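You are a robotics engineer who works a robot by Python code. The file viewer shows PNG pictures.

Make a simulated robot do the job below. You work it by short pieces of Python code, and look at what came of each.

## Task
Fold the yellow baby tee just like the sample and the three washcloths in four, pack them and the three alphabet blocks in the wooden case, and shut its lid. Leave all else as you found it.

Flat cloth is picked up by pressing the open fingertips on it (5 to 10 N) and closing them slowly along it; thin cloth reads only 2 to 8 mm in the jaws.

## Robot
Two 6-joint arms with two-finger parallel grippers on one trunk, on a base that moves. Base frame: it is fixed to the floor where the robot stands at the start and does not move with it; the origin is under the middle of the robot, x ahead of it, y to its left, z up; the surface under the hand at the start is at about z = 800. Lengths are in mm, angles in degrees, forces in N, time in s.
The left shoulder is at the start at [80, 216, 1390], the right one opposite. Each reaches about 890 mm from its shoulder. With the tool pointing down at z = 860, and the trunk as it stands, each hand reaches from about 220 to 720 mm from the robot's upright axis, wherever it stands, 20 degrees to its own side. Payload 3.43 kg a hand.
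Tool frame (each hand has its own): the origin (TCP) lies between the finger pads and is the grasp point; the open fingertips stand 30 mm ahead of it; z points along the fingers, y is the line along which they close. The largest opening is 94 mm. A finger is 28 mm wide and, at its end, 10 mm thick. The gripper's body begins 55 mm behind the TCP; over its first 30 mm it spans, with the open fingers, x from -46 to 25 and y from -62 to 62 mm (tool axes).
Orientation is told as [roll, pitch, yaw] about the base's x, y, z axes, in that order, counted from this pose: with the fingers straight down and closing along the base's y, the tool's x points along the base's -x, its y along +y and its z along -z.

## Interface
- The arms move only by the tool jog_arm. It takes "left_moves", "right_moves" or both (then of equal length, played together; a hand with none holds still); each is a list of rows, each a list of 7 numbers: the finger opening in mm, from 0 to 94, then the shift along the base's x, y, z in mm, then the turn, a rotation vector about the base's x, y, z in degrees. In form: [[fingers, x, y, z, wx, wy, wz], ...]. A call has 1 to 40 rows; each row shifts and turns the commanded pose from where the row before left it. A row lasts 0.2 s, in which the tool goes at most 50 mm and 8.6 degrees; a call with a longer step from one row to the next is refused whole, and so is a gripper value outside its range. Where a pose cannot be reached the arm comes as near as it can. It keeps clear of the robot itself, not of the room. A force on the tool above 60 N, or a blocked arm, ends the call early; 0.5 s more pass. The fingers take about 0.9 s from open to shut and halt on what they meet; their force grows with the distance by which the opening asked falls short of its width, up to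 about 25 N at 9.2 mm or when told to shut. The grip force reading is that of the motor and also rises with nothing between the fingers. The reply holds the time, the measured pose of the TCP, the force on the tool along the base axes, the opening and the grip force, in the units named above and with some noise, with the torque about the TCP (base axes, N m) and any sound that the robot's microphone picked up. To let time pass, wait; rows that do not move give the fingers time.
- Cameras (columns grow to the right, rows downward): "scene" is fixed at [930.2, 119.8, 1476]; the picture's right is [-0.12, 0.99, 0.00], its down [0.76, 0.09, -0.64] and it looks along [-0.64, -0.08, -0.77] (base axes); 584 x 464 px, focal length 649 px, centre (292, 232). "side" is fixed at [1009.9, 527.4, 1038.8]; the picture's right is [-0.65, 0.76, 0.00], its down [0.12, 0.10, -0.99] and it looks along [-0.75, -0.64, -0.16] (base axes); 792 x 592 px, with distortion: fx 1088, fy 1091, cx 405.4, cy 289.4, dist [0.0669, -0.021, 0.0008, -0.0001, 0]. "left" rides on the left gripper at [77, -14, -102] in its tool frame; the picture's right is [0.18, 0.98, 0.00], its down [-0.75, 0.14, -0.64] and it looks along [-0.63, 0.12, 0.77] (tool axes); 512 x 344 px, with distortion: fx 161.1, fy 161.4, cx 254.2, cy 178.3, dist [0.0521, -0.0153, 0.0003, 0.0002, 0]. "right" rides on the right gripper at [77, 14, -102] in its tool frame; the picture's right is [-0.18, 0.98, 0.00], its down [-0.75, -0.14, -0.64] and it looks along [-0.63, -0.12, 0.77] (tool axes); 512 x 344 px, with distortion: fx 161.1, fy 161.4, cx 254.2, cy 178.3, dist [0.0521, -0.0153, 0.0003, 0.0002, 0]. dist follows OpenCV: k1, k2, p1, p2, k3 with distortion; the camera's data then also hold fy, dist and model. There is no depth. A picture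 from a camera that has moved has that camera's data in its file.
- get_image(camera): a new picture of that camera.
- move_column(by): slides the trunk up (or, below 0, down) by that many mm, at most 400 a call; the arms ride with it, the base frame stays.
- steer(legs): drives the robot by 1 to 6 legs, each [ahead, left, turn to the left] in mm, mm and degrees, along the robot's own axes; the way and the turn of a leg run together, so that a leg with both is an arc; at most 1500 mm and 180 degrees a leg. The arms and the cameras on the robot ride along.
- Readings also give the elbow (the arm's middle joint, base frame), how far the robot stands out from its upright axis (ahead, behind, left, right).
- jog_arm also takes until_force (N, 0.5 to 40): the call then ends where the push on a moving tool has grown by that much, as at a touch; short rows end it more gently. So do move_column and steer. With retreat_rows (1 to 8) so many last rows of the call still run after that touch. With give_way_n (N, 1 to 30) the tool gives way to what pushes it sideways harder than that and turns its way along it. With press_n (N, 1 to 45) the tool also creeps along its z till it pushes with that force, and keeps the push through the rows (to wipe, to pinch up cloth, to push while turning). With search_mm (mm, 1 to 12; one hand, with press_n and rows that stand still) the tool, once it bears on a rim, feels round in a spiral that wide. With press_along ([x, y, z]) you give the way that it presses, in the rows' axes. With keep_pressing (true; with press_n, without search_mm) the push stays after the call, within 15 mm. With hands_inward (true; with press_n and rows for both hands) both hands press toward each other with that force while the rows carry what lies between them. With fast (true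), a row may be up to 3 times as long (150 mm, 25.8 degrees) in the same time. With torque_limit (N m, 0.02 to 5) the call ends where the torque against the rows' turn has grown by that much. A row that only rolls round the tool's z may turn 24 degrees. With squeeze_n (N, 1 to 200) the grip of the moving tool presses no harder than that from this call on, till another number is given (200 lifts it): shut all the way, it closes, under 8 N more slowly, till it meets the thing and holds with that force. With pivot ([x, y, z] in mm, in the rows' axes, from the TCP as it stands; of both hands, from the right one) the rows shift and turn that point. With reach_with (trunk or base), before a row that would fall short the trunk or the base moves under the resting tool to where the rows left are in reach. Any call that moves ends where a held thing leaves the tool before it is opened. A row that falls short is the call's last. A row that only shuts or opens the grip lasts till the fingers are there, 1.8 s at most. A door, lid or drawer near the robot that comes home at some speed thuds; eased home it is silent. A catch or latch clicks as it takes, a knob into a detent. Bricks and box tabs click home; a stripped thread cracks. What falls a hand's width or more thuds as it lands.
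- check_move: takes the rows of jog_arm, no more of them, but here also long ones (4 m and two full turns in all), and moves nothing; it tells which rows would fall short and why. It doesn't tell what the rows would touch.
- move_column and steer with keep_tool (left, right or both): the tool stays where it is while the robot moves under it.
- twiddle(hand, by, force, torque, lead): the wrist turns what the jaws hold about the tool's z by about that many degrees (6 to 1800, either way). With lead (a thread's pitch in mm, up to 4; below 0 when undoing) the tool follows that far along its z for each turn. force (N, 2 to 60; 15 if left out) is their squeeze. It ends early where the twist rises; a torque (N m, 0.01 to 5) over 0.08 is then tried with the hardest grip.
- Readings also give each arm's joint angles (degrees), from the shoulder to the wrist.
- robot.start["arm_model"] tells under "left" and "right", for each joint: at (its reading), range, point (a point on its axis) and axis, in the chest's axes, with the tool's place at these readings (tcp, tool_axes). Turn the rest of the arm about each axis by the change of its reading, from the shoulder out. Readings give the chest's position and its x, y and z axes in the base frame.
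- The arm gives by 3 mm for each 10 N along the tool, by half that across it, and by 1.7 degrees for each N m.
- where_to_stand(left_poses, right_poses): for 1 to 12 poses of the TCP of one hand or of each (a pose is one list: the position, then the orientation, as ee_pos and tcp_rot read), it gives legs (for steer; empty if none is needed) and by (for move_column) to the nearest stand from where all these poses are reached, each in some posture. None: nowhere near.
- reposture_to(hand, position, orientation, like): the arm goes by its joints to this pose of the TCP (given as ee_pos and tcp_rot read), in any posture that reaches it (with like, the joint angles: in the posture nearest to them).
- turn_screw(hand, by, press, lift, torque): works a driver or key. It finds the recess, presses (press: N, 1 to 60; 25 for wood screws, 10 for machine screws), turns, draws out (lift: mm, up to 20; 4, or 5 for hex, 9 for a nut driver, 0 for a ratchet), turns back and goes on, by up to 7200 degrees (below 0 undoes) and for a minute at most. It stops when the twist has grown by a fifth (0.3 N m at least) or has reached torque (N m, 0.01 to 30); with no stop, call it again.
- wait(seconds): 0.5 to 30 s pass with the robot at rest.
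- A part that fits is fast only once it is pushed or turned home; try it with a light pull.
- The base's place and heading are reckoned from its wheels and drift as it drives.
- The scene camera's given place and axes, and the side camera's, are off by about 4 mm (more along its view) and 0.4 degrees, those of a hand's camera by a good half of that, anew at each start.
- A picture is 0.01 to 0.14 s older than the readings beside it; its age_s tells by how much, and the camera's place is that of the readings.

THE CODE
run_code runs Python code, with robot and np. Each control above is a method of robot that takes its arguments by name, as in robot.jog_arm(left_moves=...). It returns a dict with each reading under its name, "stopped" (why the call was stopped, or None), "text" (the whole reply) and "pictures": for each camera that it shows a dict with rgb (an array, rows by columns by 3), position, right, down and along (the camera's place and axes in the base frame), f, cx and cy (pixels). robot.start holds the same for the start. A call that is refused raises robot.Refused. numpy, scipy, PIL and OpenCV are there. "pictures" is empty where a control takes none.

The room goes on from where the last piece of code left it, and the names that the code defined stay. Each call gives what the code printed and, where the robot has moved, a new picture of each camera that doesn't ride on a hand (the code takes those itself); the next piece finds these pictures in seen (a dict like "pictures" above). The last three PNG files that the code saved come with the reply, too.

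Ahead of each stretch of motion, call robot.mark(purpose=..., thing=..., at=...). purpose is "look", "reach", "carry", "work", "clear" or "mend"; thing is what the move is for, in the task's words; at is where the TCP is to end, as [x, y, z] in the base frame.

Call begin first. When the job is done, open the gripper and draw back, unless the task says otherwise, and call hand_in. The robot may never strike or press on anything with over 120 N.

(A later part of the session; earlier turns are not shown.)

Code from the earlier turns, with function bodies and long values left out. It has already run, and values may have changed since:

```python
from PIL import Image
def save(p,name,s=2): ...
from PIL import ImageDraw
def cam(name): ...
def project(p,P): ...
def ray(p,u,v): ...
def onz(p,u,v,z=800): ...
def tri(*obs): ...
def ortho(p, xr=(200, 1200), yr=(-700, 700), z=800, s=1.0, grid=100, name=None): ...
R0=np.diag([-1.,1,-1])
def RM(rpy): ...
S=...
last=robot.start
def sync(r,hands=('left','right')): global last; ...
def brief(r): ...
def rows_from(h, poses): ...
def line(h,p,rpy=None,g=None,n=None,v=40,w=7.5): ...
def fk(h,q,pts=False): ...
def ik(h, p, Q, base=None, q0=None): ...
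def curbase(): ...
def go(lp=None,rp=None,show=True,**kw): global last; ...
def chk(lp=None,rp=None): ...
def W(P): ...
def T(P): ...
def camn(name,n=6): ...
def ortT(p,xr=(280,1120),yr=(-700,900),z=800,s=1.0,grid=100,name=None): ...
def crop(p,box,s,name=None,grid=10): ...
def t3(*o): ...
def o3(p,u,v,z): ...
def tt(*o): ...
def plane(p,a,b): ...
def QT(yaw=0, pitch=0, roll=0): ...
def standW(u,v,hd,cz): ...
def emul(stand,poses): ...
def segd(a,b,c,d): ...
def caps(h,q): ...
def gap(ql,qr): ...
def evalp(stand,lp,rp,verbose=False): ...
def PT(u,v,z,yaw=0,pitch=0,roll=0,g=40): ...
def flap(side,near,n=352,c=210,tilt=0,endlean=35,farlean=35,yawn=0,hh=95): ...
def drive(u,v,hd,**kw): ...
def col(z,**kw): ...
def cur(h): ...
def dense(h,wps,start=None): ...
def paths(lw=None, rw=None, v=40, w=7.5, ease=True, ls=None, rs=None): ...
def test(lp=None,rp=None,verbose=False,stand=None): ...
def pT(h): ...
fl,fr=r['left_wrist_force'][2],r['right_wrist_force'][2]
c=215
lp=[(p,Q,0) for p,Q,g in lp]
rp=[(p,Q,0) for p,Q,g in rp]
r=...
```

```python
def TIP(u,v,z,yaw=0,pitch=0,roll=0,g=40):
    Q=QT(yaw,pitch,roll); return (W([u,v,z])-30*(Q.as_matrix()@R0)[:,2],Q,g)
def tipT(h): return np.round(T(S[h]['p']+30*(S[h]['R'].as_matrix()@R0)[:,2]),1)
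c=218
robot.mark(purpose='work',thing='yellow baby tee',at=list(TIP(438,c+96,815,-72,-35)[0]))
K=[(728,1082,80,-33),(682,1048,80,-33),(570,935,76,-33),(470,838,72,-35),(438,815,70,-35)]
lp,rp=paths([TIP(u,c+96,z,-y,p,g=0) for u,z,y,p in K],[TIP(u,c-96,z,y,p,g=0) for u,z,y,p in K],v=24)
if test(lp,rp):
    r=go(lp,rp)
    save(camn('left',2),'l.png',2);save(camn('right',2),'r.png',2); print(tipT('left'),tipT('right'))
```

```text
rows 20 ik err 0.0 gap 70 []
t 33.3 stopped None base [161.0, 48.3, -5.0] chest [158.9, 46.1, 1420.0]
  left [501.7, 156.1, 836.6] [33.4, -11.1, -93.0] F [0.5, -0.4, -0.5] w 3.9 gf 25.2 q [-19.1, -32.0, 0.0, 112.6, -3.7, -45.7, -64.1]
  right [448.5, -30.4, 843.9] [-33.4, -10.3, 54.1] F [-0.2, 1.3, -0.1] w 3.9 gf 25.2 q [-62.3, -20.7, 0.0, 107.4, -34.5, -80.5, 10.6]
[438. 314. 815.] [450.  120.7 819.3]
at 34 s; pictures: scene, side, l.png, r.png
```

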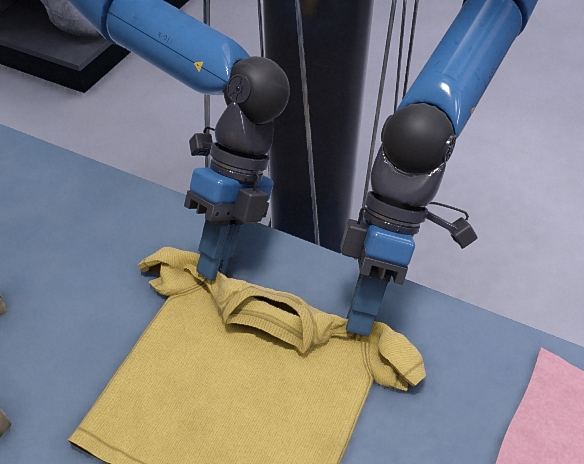

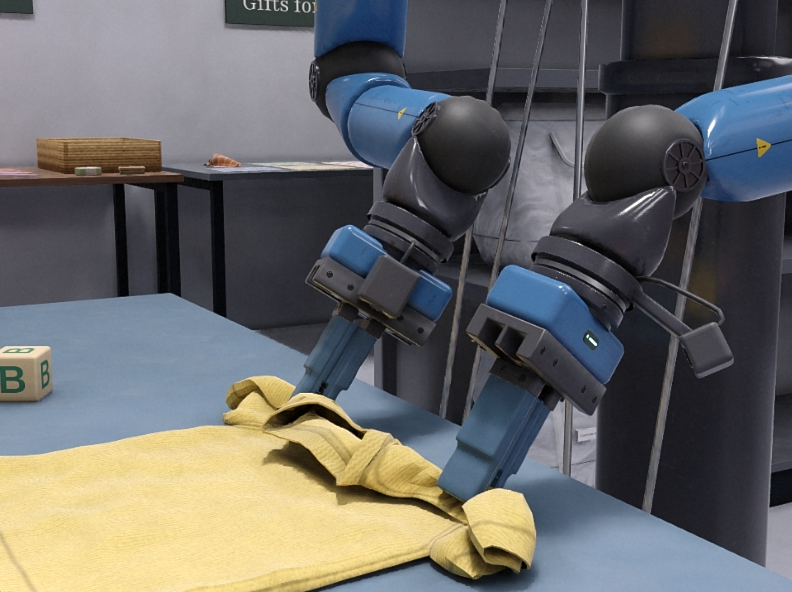

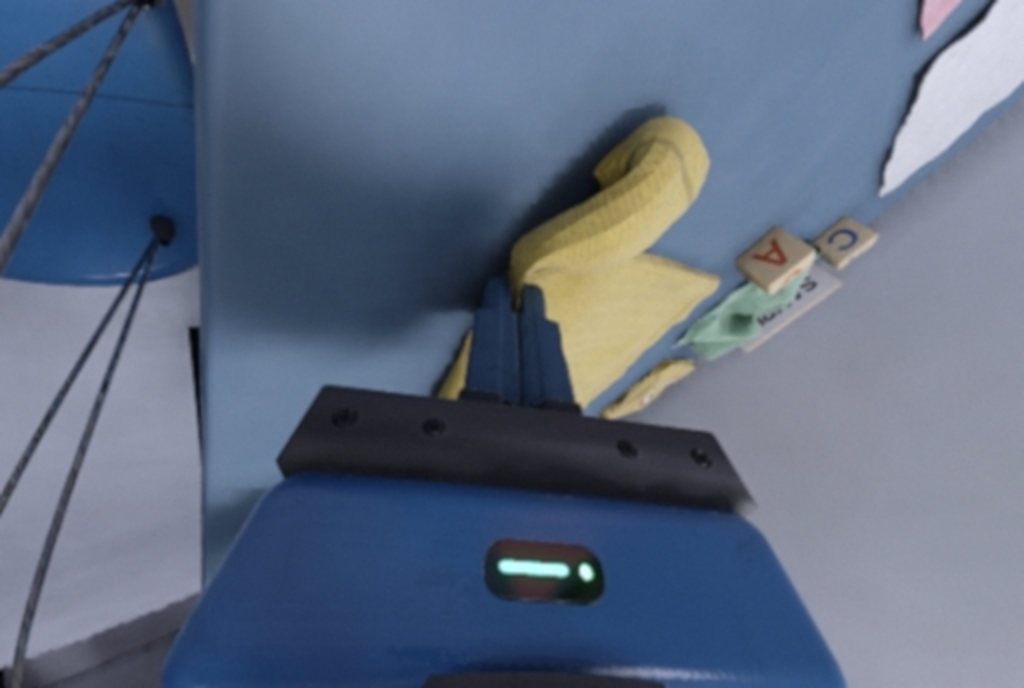

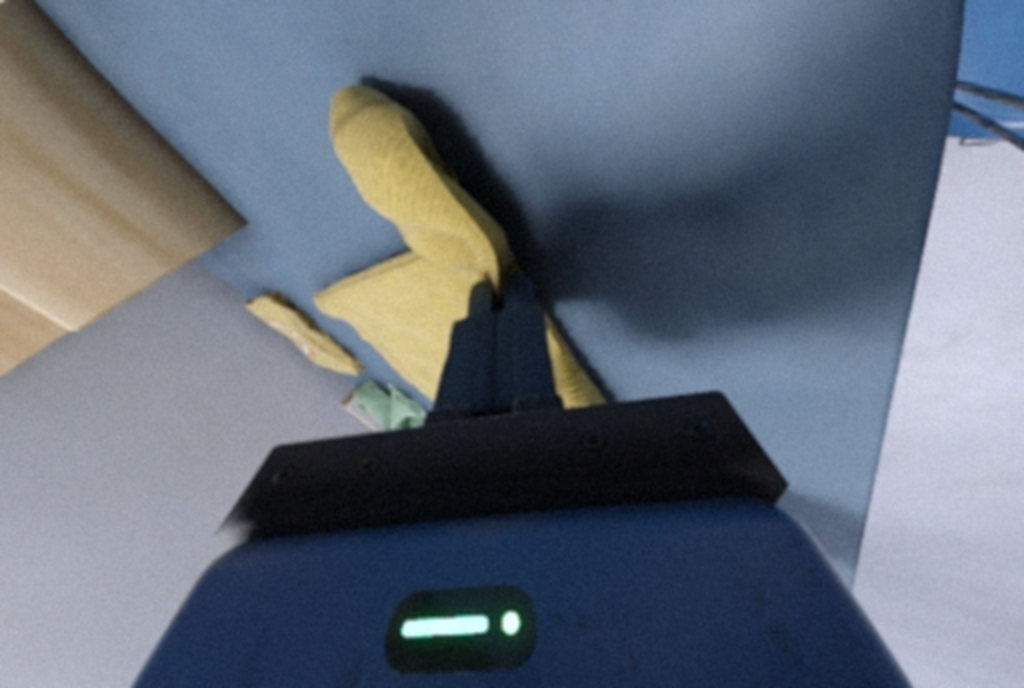

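```python
robot.mark(purpose='clear',thing='yellow baby tee',at=list(PT(430,360,930)[0]))
r=go([(S['left']['p'],S['left']['R'],26)],[(S['right']['p'],S['right']['R'],26)],show=False)
lp,rp=paths([TIP(425,318,845,-70,-30,g=32),TIP(440,400,900,-40,-20,g=40)],[TIP(440,115,850,70,-28,g=32),TIP(460,20,900,45,-15,g=40)],v=35)
test(lp,rp)
if 'short' not in chk(lp,rp):
    r=go(lp,rp)
    ps=camn('scene',2); ortT(ps,xr=(300,780),yr=(-60,500),s=2.5,grid=50,z=803,name='a.png')
```

```text
rows 7 ik err 0.0 gap 76 []
every row is in reach
t 36.7 stopped None base [161.0, 48.3, -5.0] chest [158.4, 46.1, 1420.0]
  left [538.4, 234.7, 925.1] [13.1, -15.1, -61.2] F [-0.2, -0.7, 1.9] w 40.5 gf 0.1 q [5.8, -21.7, 0.0, 127.0, 6.8, -86.6, -59.7]
  right [432.7, -132.2, 929.2] [-10.6, -10.8, 26.5] F [0.6, 0.6, 0.6] w 39.0 gf 0.0 q [-25.2, -29.1, 0.0, 133.3, -9.4, -92.3, -6.5]
at 37 s; pictures: scene, side, a.png
```

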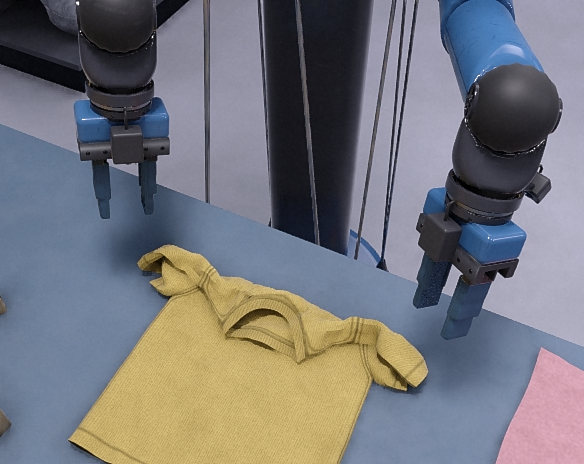

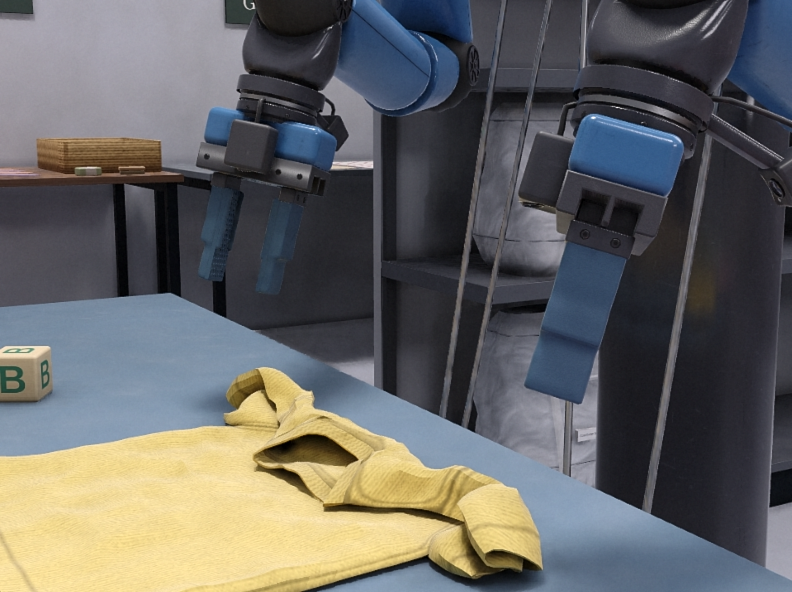

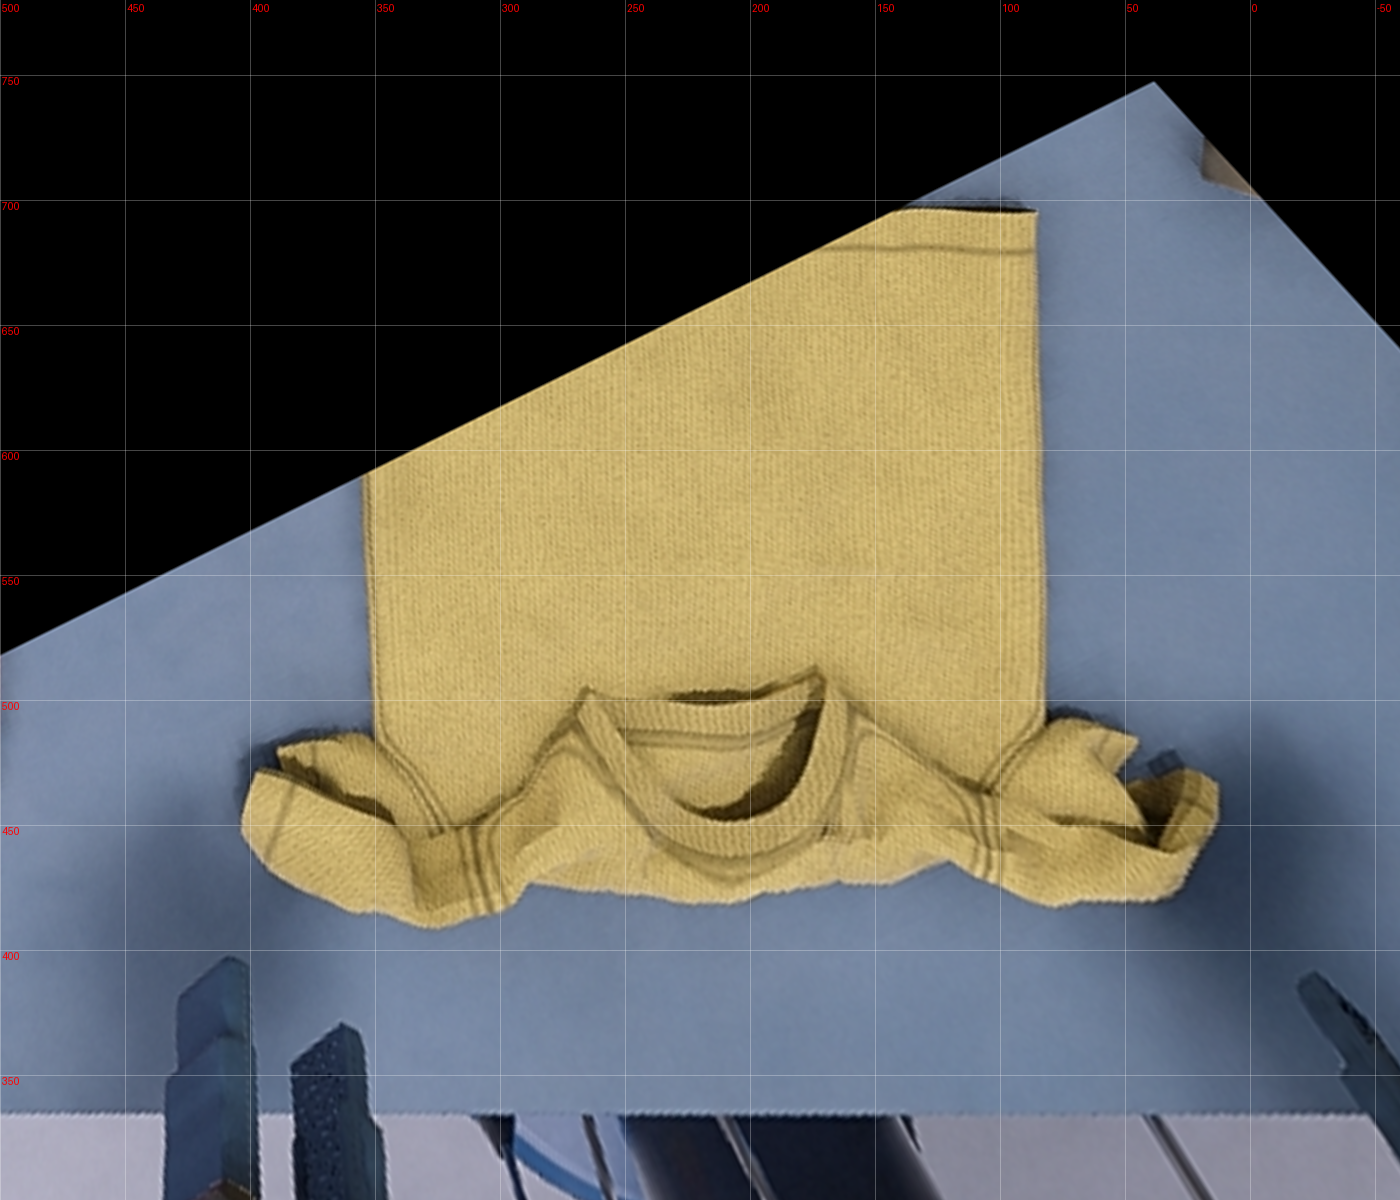

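```python
pl=camn('left',4);pr=camn('right',4);pd=camn('side',3);ps=camn('scene',3)
crop(pd,(200,340,580,592),4,'a.png',20); crop(ps,(120,225,440,410),5,'b.png',20)
im=Image.new('RGB',(1536,2*760)); im.paste(Image.fromarray(pl['rgb']).resize((1536,1032),Image.BICUBIC).crop((0,0,1536,760)),(0,0)); im.paste(Image.fromarray(pr['rgb']).resize((1536,1032),Image.BICUBIC).crop((0,0,1536,760)),(0,760)); im.save('c.png')
```

```text
at 37 s; pictures: a.png, b.png, c.png
```

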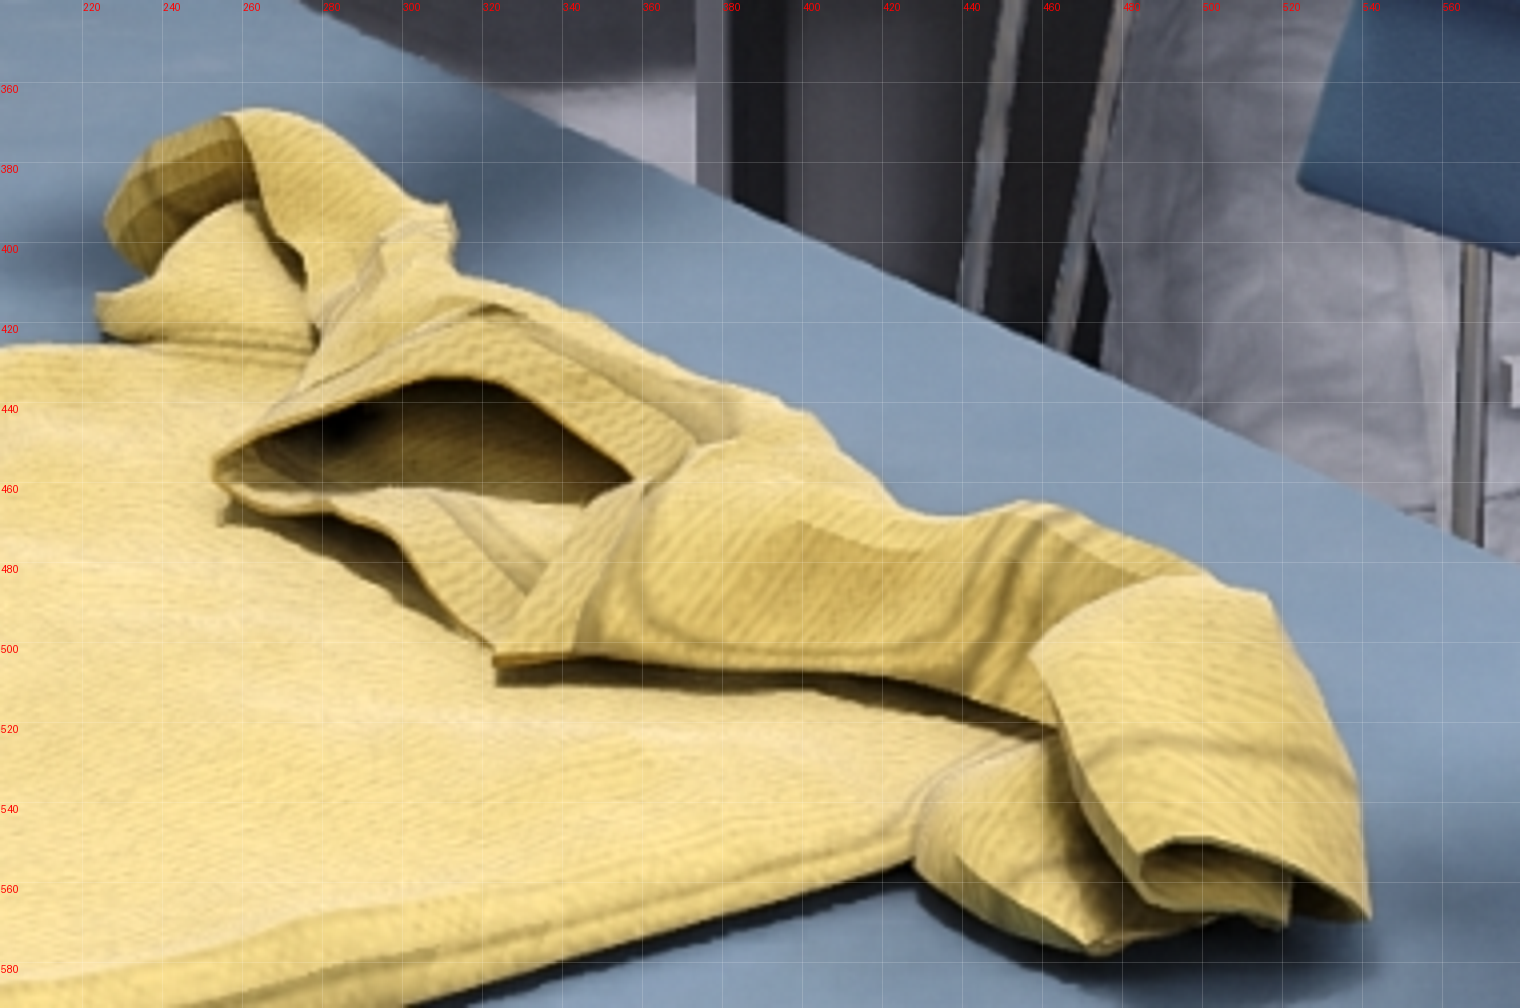

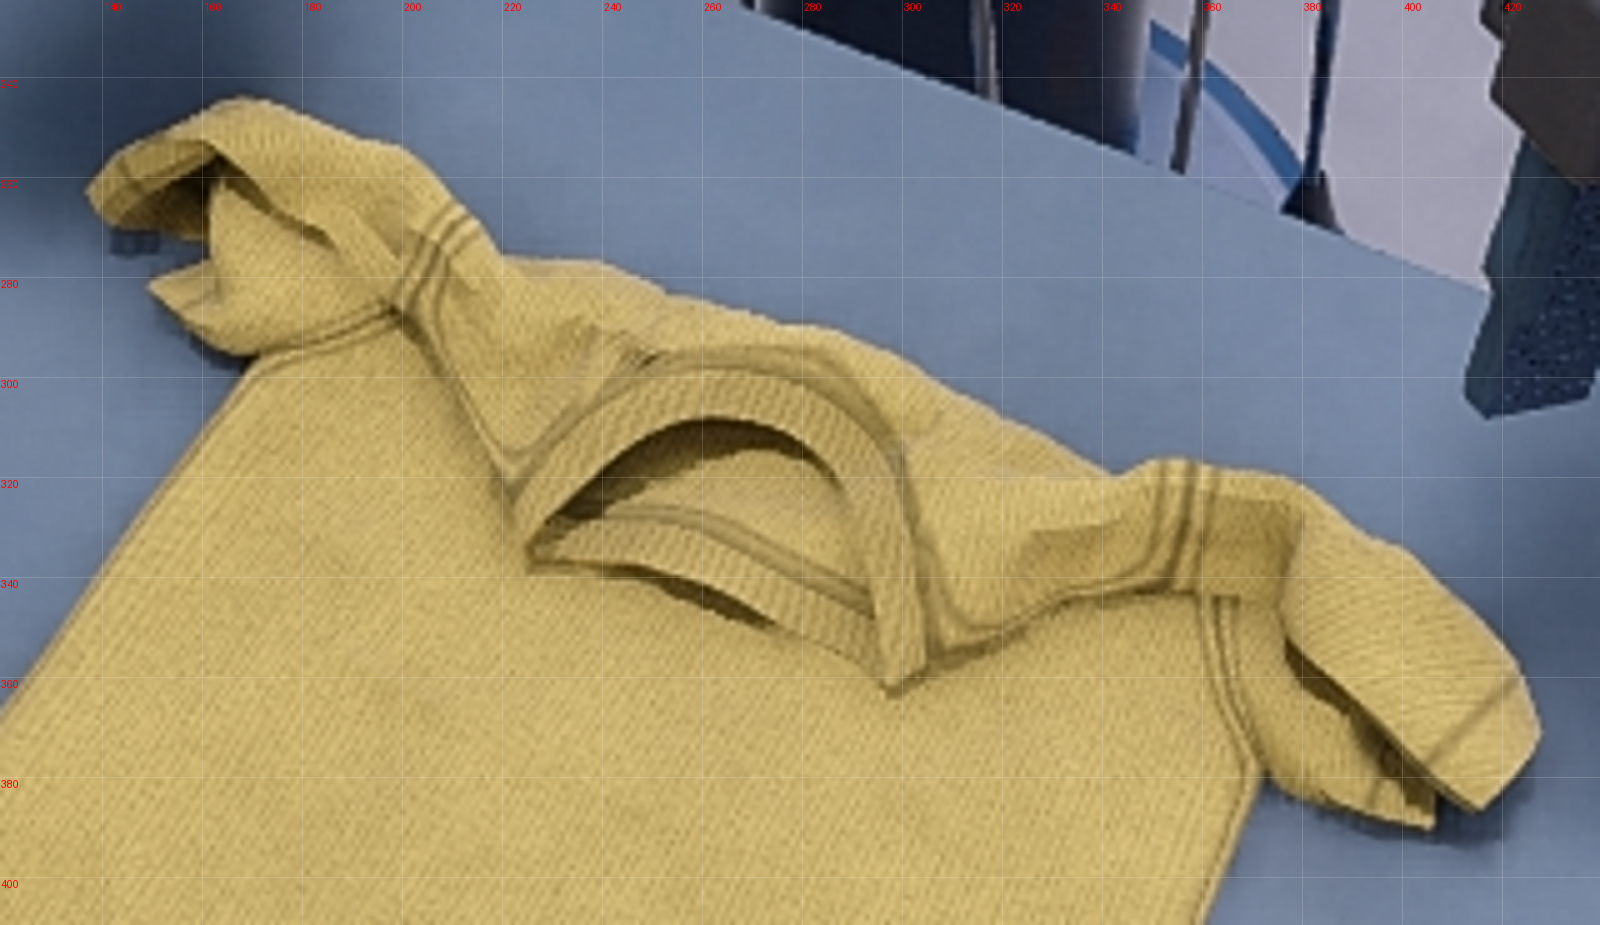

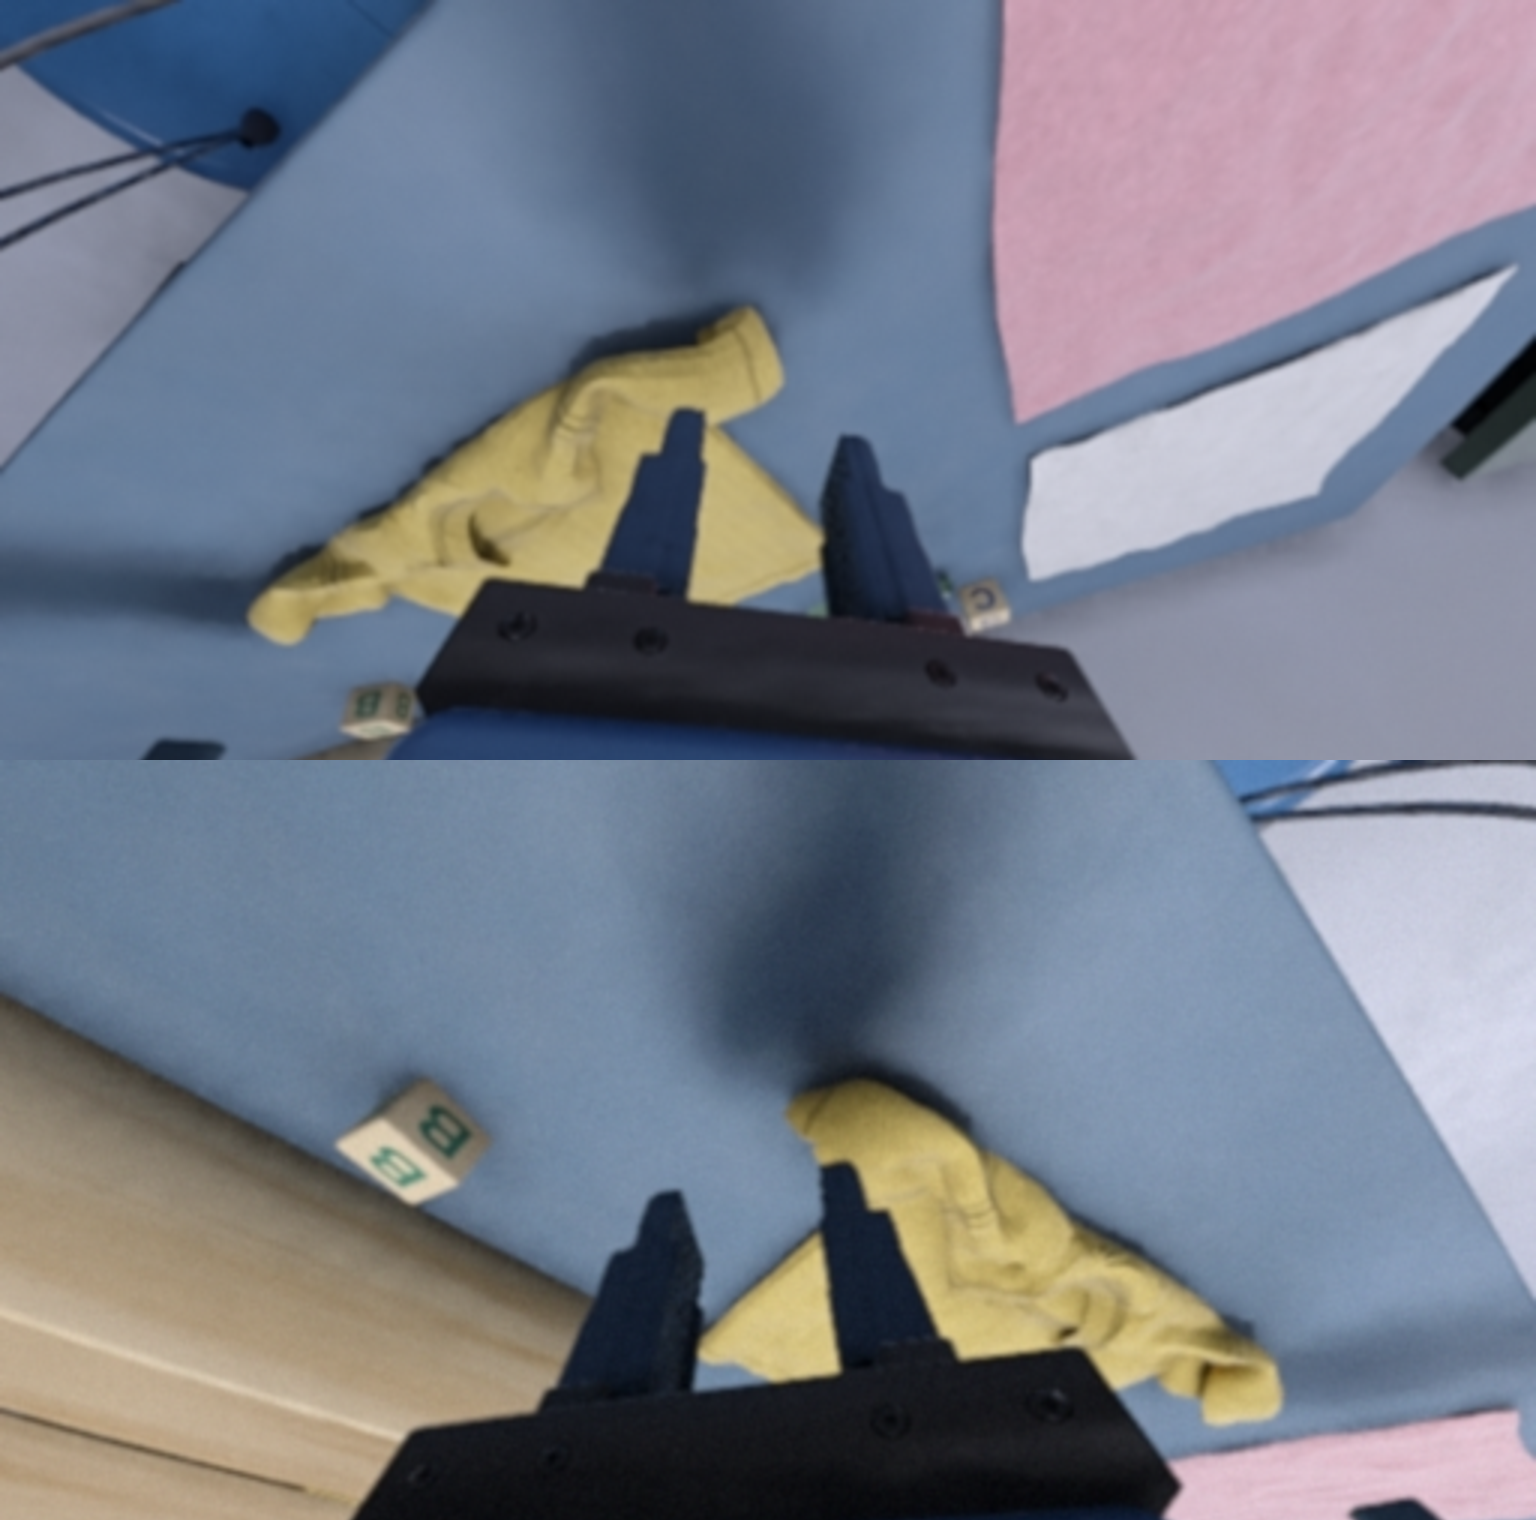

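```python
def fingerpts(h,r=None):
    r=r or last
    p=np.array(r[h+'_ee_pos']); M=RM(r[h+'_tcp_rot']).as_matrix()@R0; w=r[h+'_grip_width']/2
    return [np.array([p+M@[x,s*y,30] for x,y in((14,w),(14,w+10),(-14,w+10),(-14,w))]) for s in(1,-1)]
def overlay(p,box,s,polys,name=None):
    im=crop(p,box,s,None,0); d=ImageDraw.Draw(im)
    for P in polys:
        uv=(project(p,P)-np.array(box[:2])+.5)*s
        if np.isfinite(uv).all(): d.line([tuple(x) for x in uv]+[tuple(uv[0])],fill=(255,0,0))
    if name: im.save(name)
    return im
F=fingerpts('left')+fingerpts('right')
im=Image.new('RGB',(1600,1400))
im.paste(overlay(ps,(80,165,180,235),8,F),(0,0)); im.paste(overlay(ps,(400,280,500,350),8,F),(800,0))
im.paste(overlay(pd,(190,230,290,310),8,F),(0,600)); im.paste(overlay(pd,(510,330,610,430),8,F),(800,600)); im.save('a.png')
```

```text
at 37 s; pictures: a.png
```

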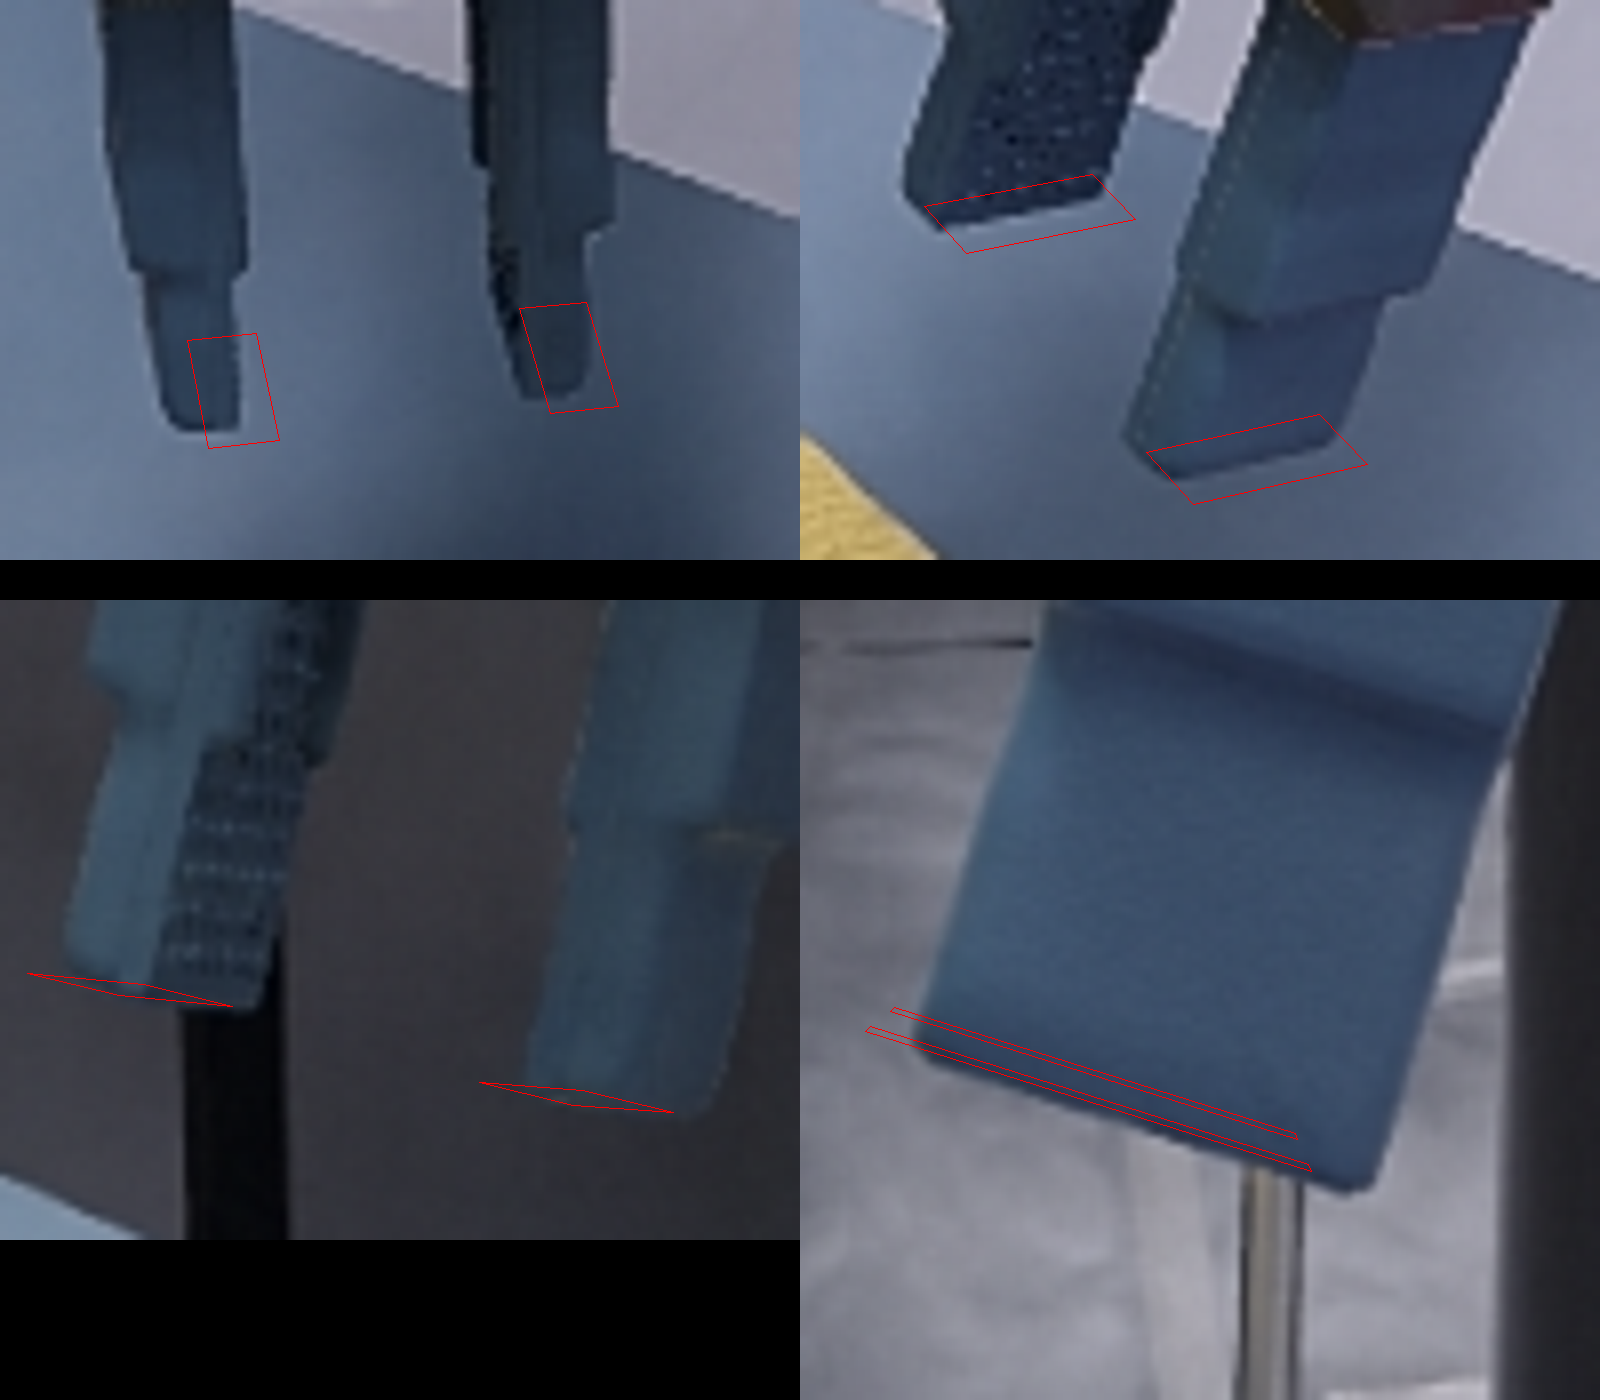

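```python
OFF={'scene':[-3.8,-2.3],'side':[5.5,1.5]}
def cam(name):
    p=dict(robot.get_image(camera=name)['pictures'][name])
    if name in OFF: p['cx']=p['cx']+OFF[name][0]; p['cy']=p['cy']+OFF[name][1]
    return p
def chk(lp=None,rp=None):
    a={}
    if lp is not None and rp is not None:
        n=max(len(lp),len(rp)); lp=lp+[lp[-1]]*(n-len(lp)); rp=rp+[rp[-1]]*(n-len(rp))
    if lp is not None: a['left_moves']=rows_from('left',lp)
    if rp is not None: a['right_moves']=rows_from('right',rp)
    t=robot.check_move(**a)['text']
    if 'short' in t: print(t)
    return 'short' not in t
def ok(lp=None,rp=None): return test(lp,rp) & chk(lp,rp)
print(tipT('left'),tipT('right'))
robot.mark(purpose='mend',thing='yellow baby tee',at=list(TIP(678,212,803,75)[0]))
lp,rp=paths([TIP(480,370,875,-25,-8,g=60),TIP(520,330,855,-10,0,g=60)],[TIP(630,150,865,65,-5,g=50),TIP(678,212,808,75,0,g=50)],v=36)
st=[TIP(558,224,806,0,0,g=60)],[TIP(698,212,803,75,0,g=50)]
print('gap at brush start'); test(*st)
if ok(lp,rp):
    r=go(lp,rp)
    r=go(None,[cur('right')]*6,press_n=5,keep_pressing=True)
    ps=camn('scene',2); ortT(ps,xr=(300,780),yr=(-60,500),s=2.5,grid=50,z=810,name='a.png')
```

```text
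[440. 400. 900.] [460.  20. 900.]
gap at brush start
rows 1 ik err 0.0 gap -1 []
rows 10 ik err 0.0 gap 64 []
t 39.4 stopped None base [160.9, 48.3, -5.0] chest [158.7, 46.2, 1420.0]
  left [600.1, 138.0, 881.8] [0.0, 0.0, -29.6] F [-0.6, 0.5, 0.5] w 60.6 gf 0.0 q [-13.9, 1.2, 0.0, 100.6, 0.0, -101.8, -10.9]
  right [710.0, -25.9, 838.3] [0.0, 0.0, 55.2] F [-0.1, -1.5, -0.8] w 48.9 gf 0.0 q [-21.8, 27.6, 0.0, 55.9, 0.0, -83.5, -38.2]
t 40.7 stopped None base [160.9, 48.3, -5.0] chest [158.2, 46.2, 1420.0]
  left [599.9, 138.0, 882.0] [0.0, 0.0, -29.7] F [-0.8, 0.5, 0.3] w 60.6 gf 0.0 q [-13.9, 1.1, 0.0, 100.6, 0.0, -101.7, -10.9]
  right [710.7, -25.9, 832.0] [0.1, -0.1, 55.7] F [0.2, -1.8, 4.6] w 48.9 gf 0.1 q [-21.7, 28.2, 0.0, 53.6, 0.1, -81.9, -38.8]
at 41 s; pictures: scene, side, a.png
```

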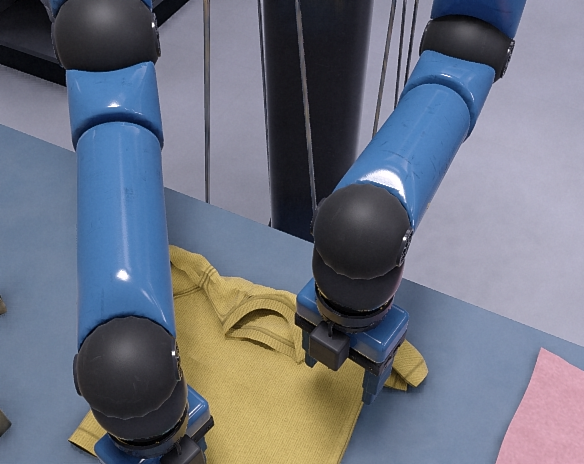

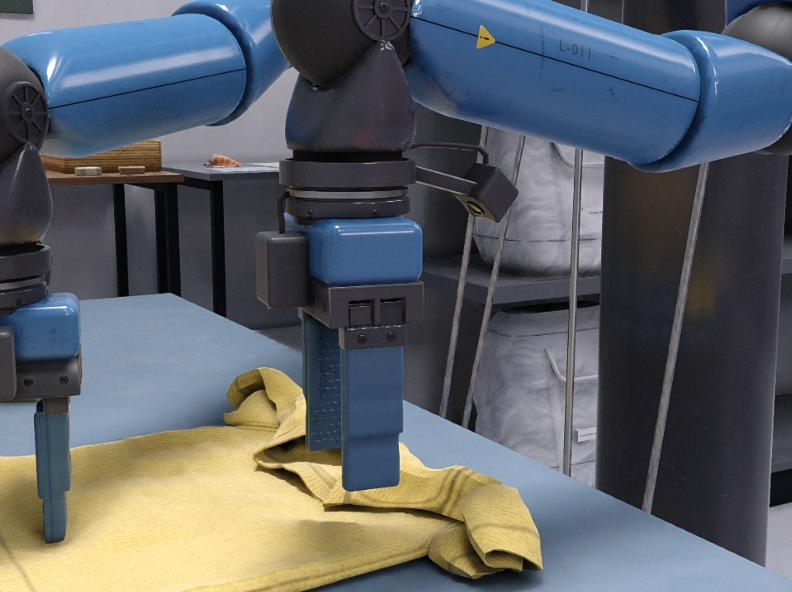

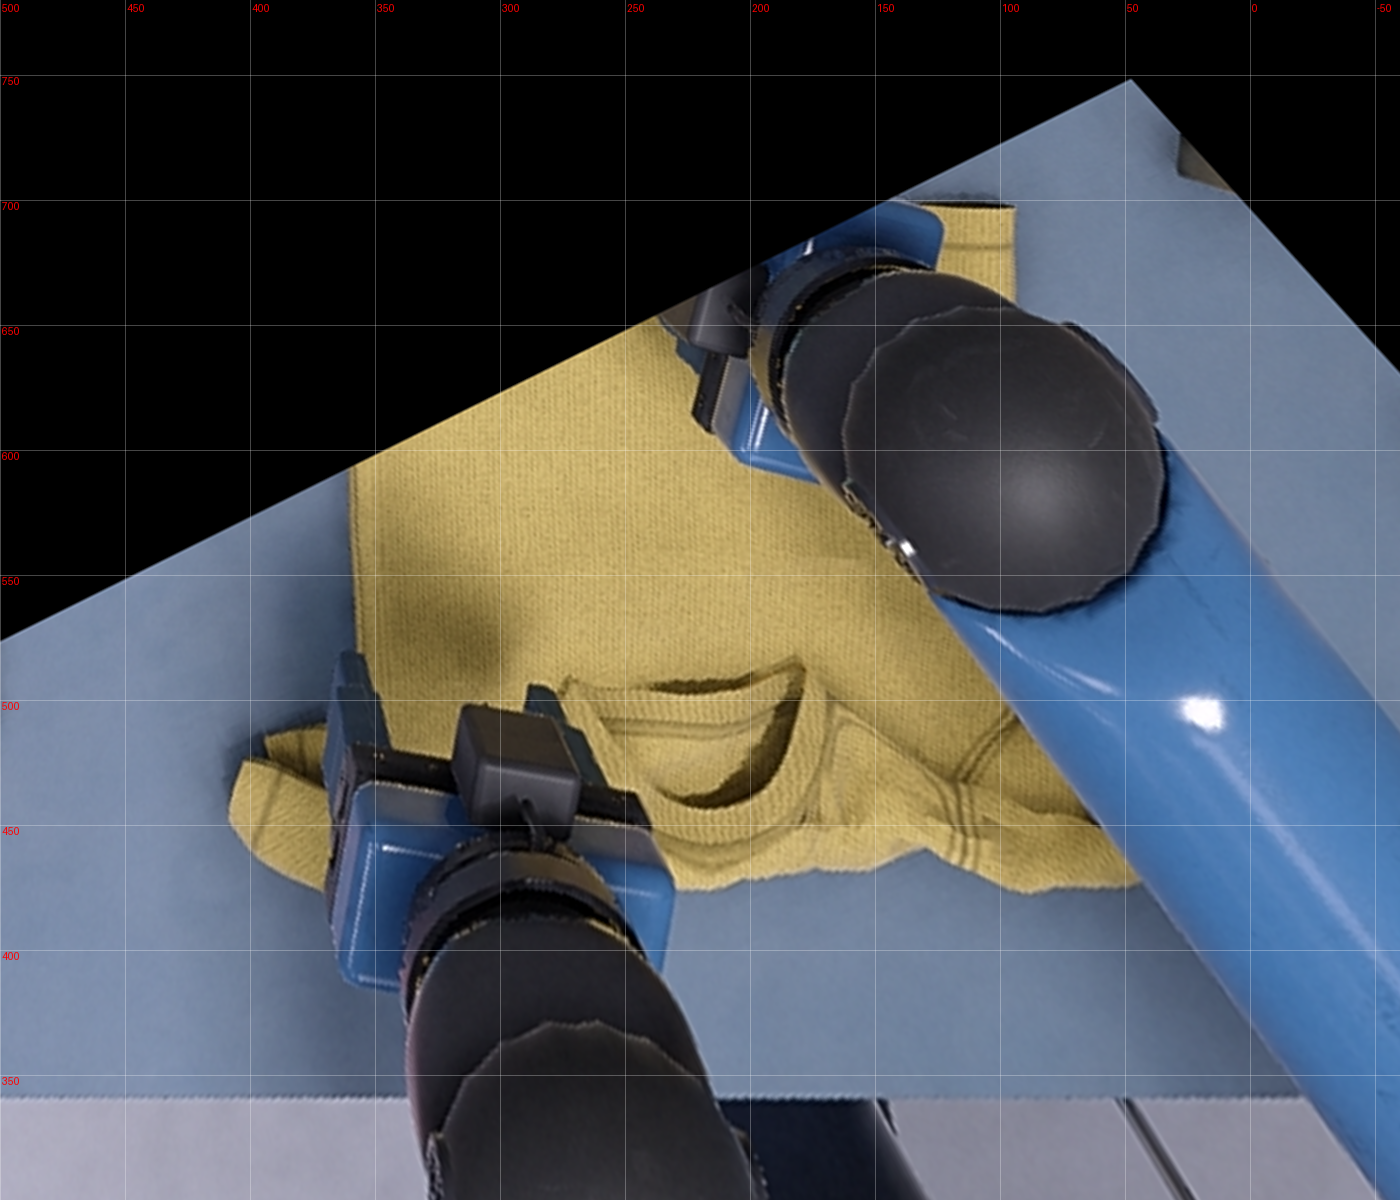

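```python
import datetime
def now(): print('UTC',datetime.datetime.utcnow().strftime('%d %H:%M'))
now()
p0,Q0,g0=cur('right')
r=go(None,[(p0+W([d,0,0]),Q0,g0) for d in(0,5,12,19,20)],press_n=5,keep_pressing=True,show=False); print(tipT('right'),r['right_wrist_force'])
robot.mark(purpose='mend',thing='yellow baby tee',at=list(TIP(352,226,806,0)[0]))
lp,_=paths([TIP(548,240,840,0,-8,-6,g=60),TIP(551,226,808,0,-7,-2,g=60)],None,v=30)
lp2,_=paths([TIP(520,226,806,0,-2,0,g=60),TIP(470,226,805.5,0,3,g=60),TIP(352,226,805.5,0,5,g=60),TIP(350,250,870,-10,0,g=60)],None,v=16,ls=lp[-1])
if ok(lp+lp2):
    r=go(lp+lp2)
    ps=camn('scene',2); ortT(ps,xr=(300,780),yr=(-60,500),s=2.5,grid=50,z=806,name='a.png')
```

```text
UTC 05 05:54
[697.1 213.3 801.8] [-2.3, -1.2, 7.0]
rows 24 ik err 0.0 gap 28 []
t 47.8 stopped None base [161.0, 48.3, -5.0] chest [158.5, 46.4, 1420.0]
  left [412.9, 119.6, 897.3] [-0.3, 0.0, -29.4] F [0.7, -0.3, 0.6] w 59.4 gf 0.0 q [-35.7, -23.7, 0.0, 125.6, 0.3, -101.8, 11.2]
  right [728.9, -32.5, 832.1] [0.2, 0.0, 55.7] F [-1.8, -0.3, 5.3] w 49.2 gf 0.9 q [-20.4, 32.0, 0.0, 47.3, 0.2, -79.4, -40.1]
at 48 s; pictures: scene, side, a.png
```

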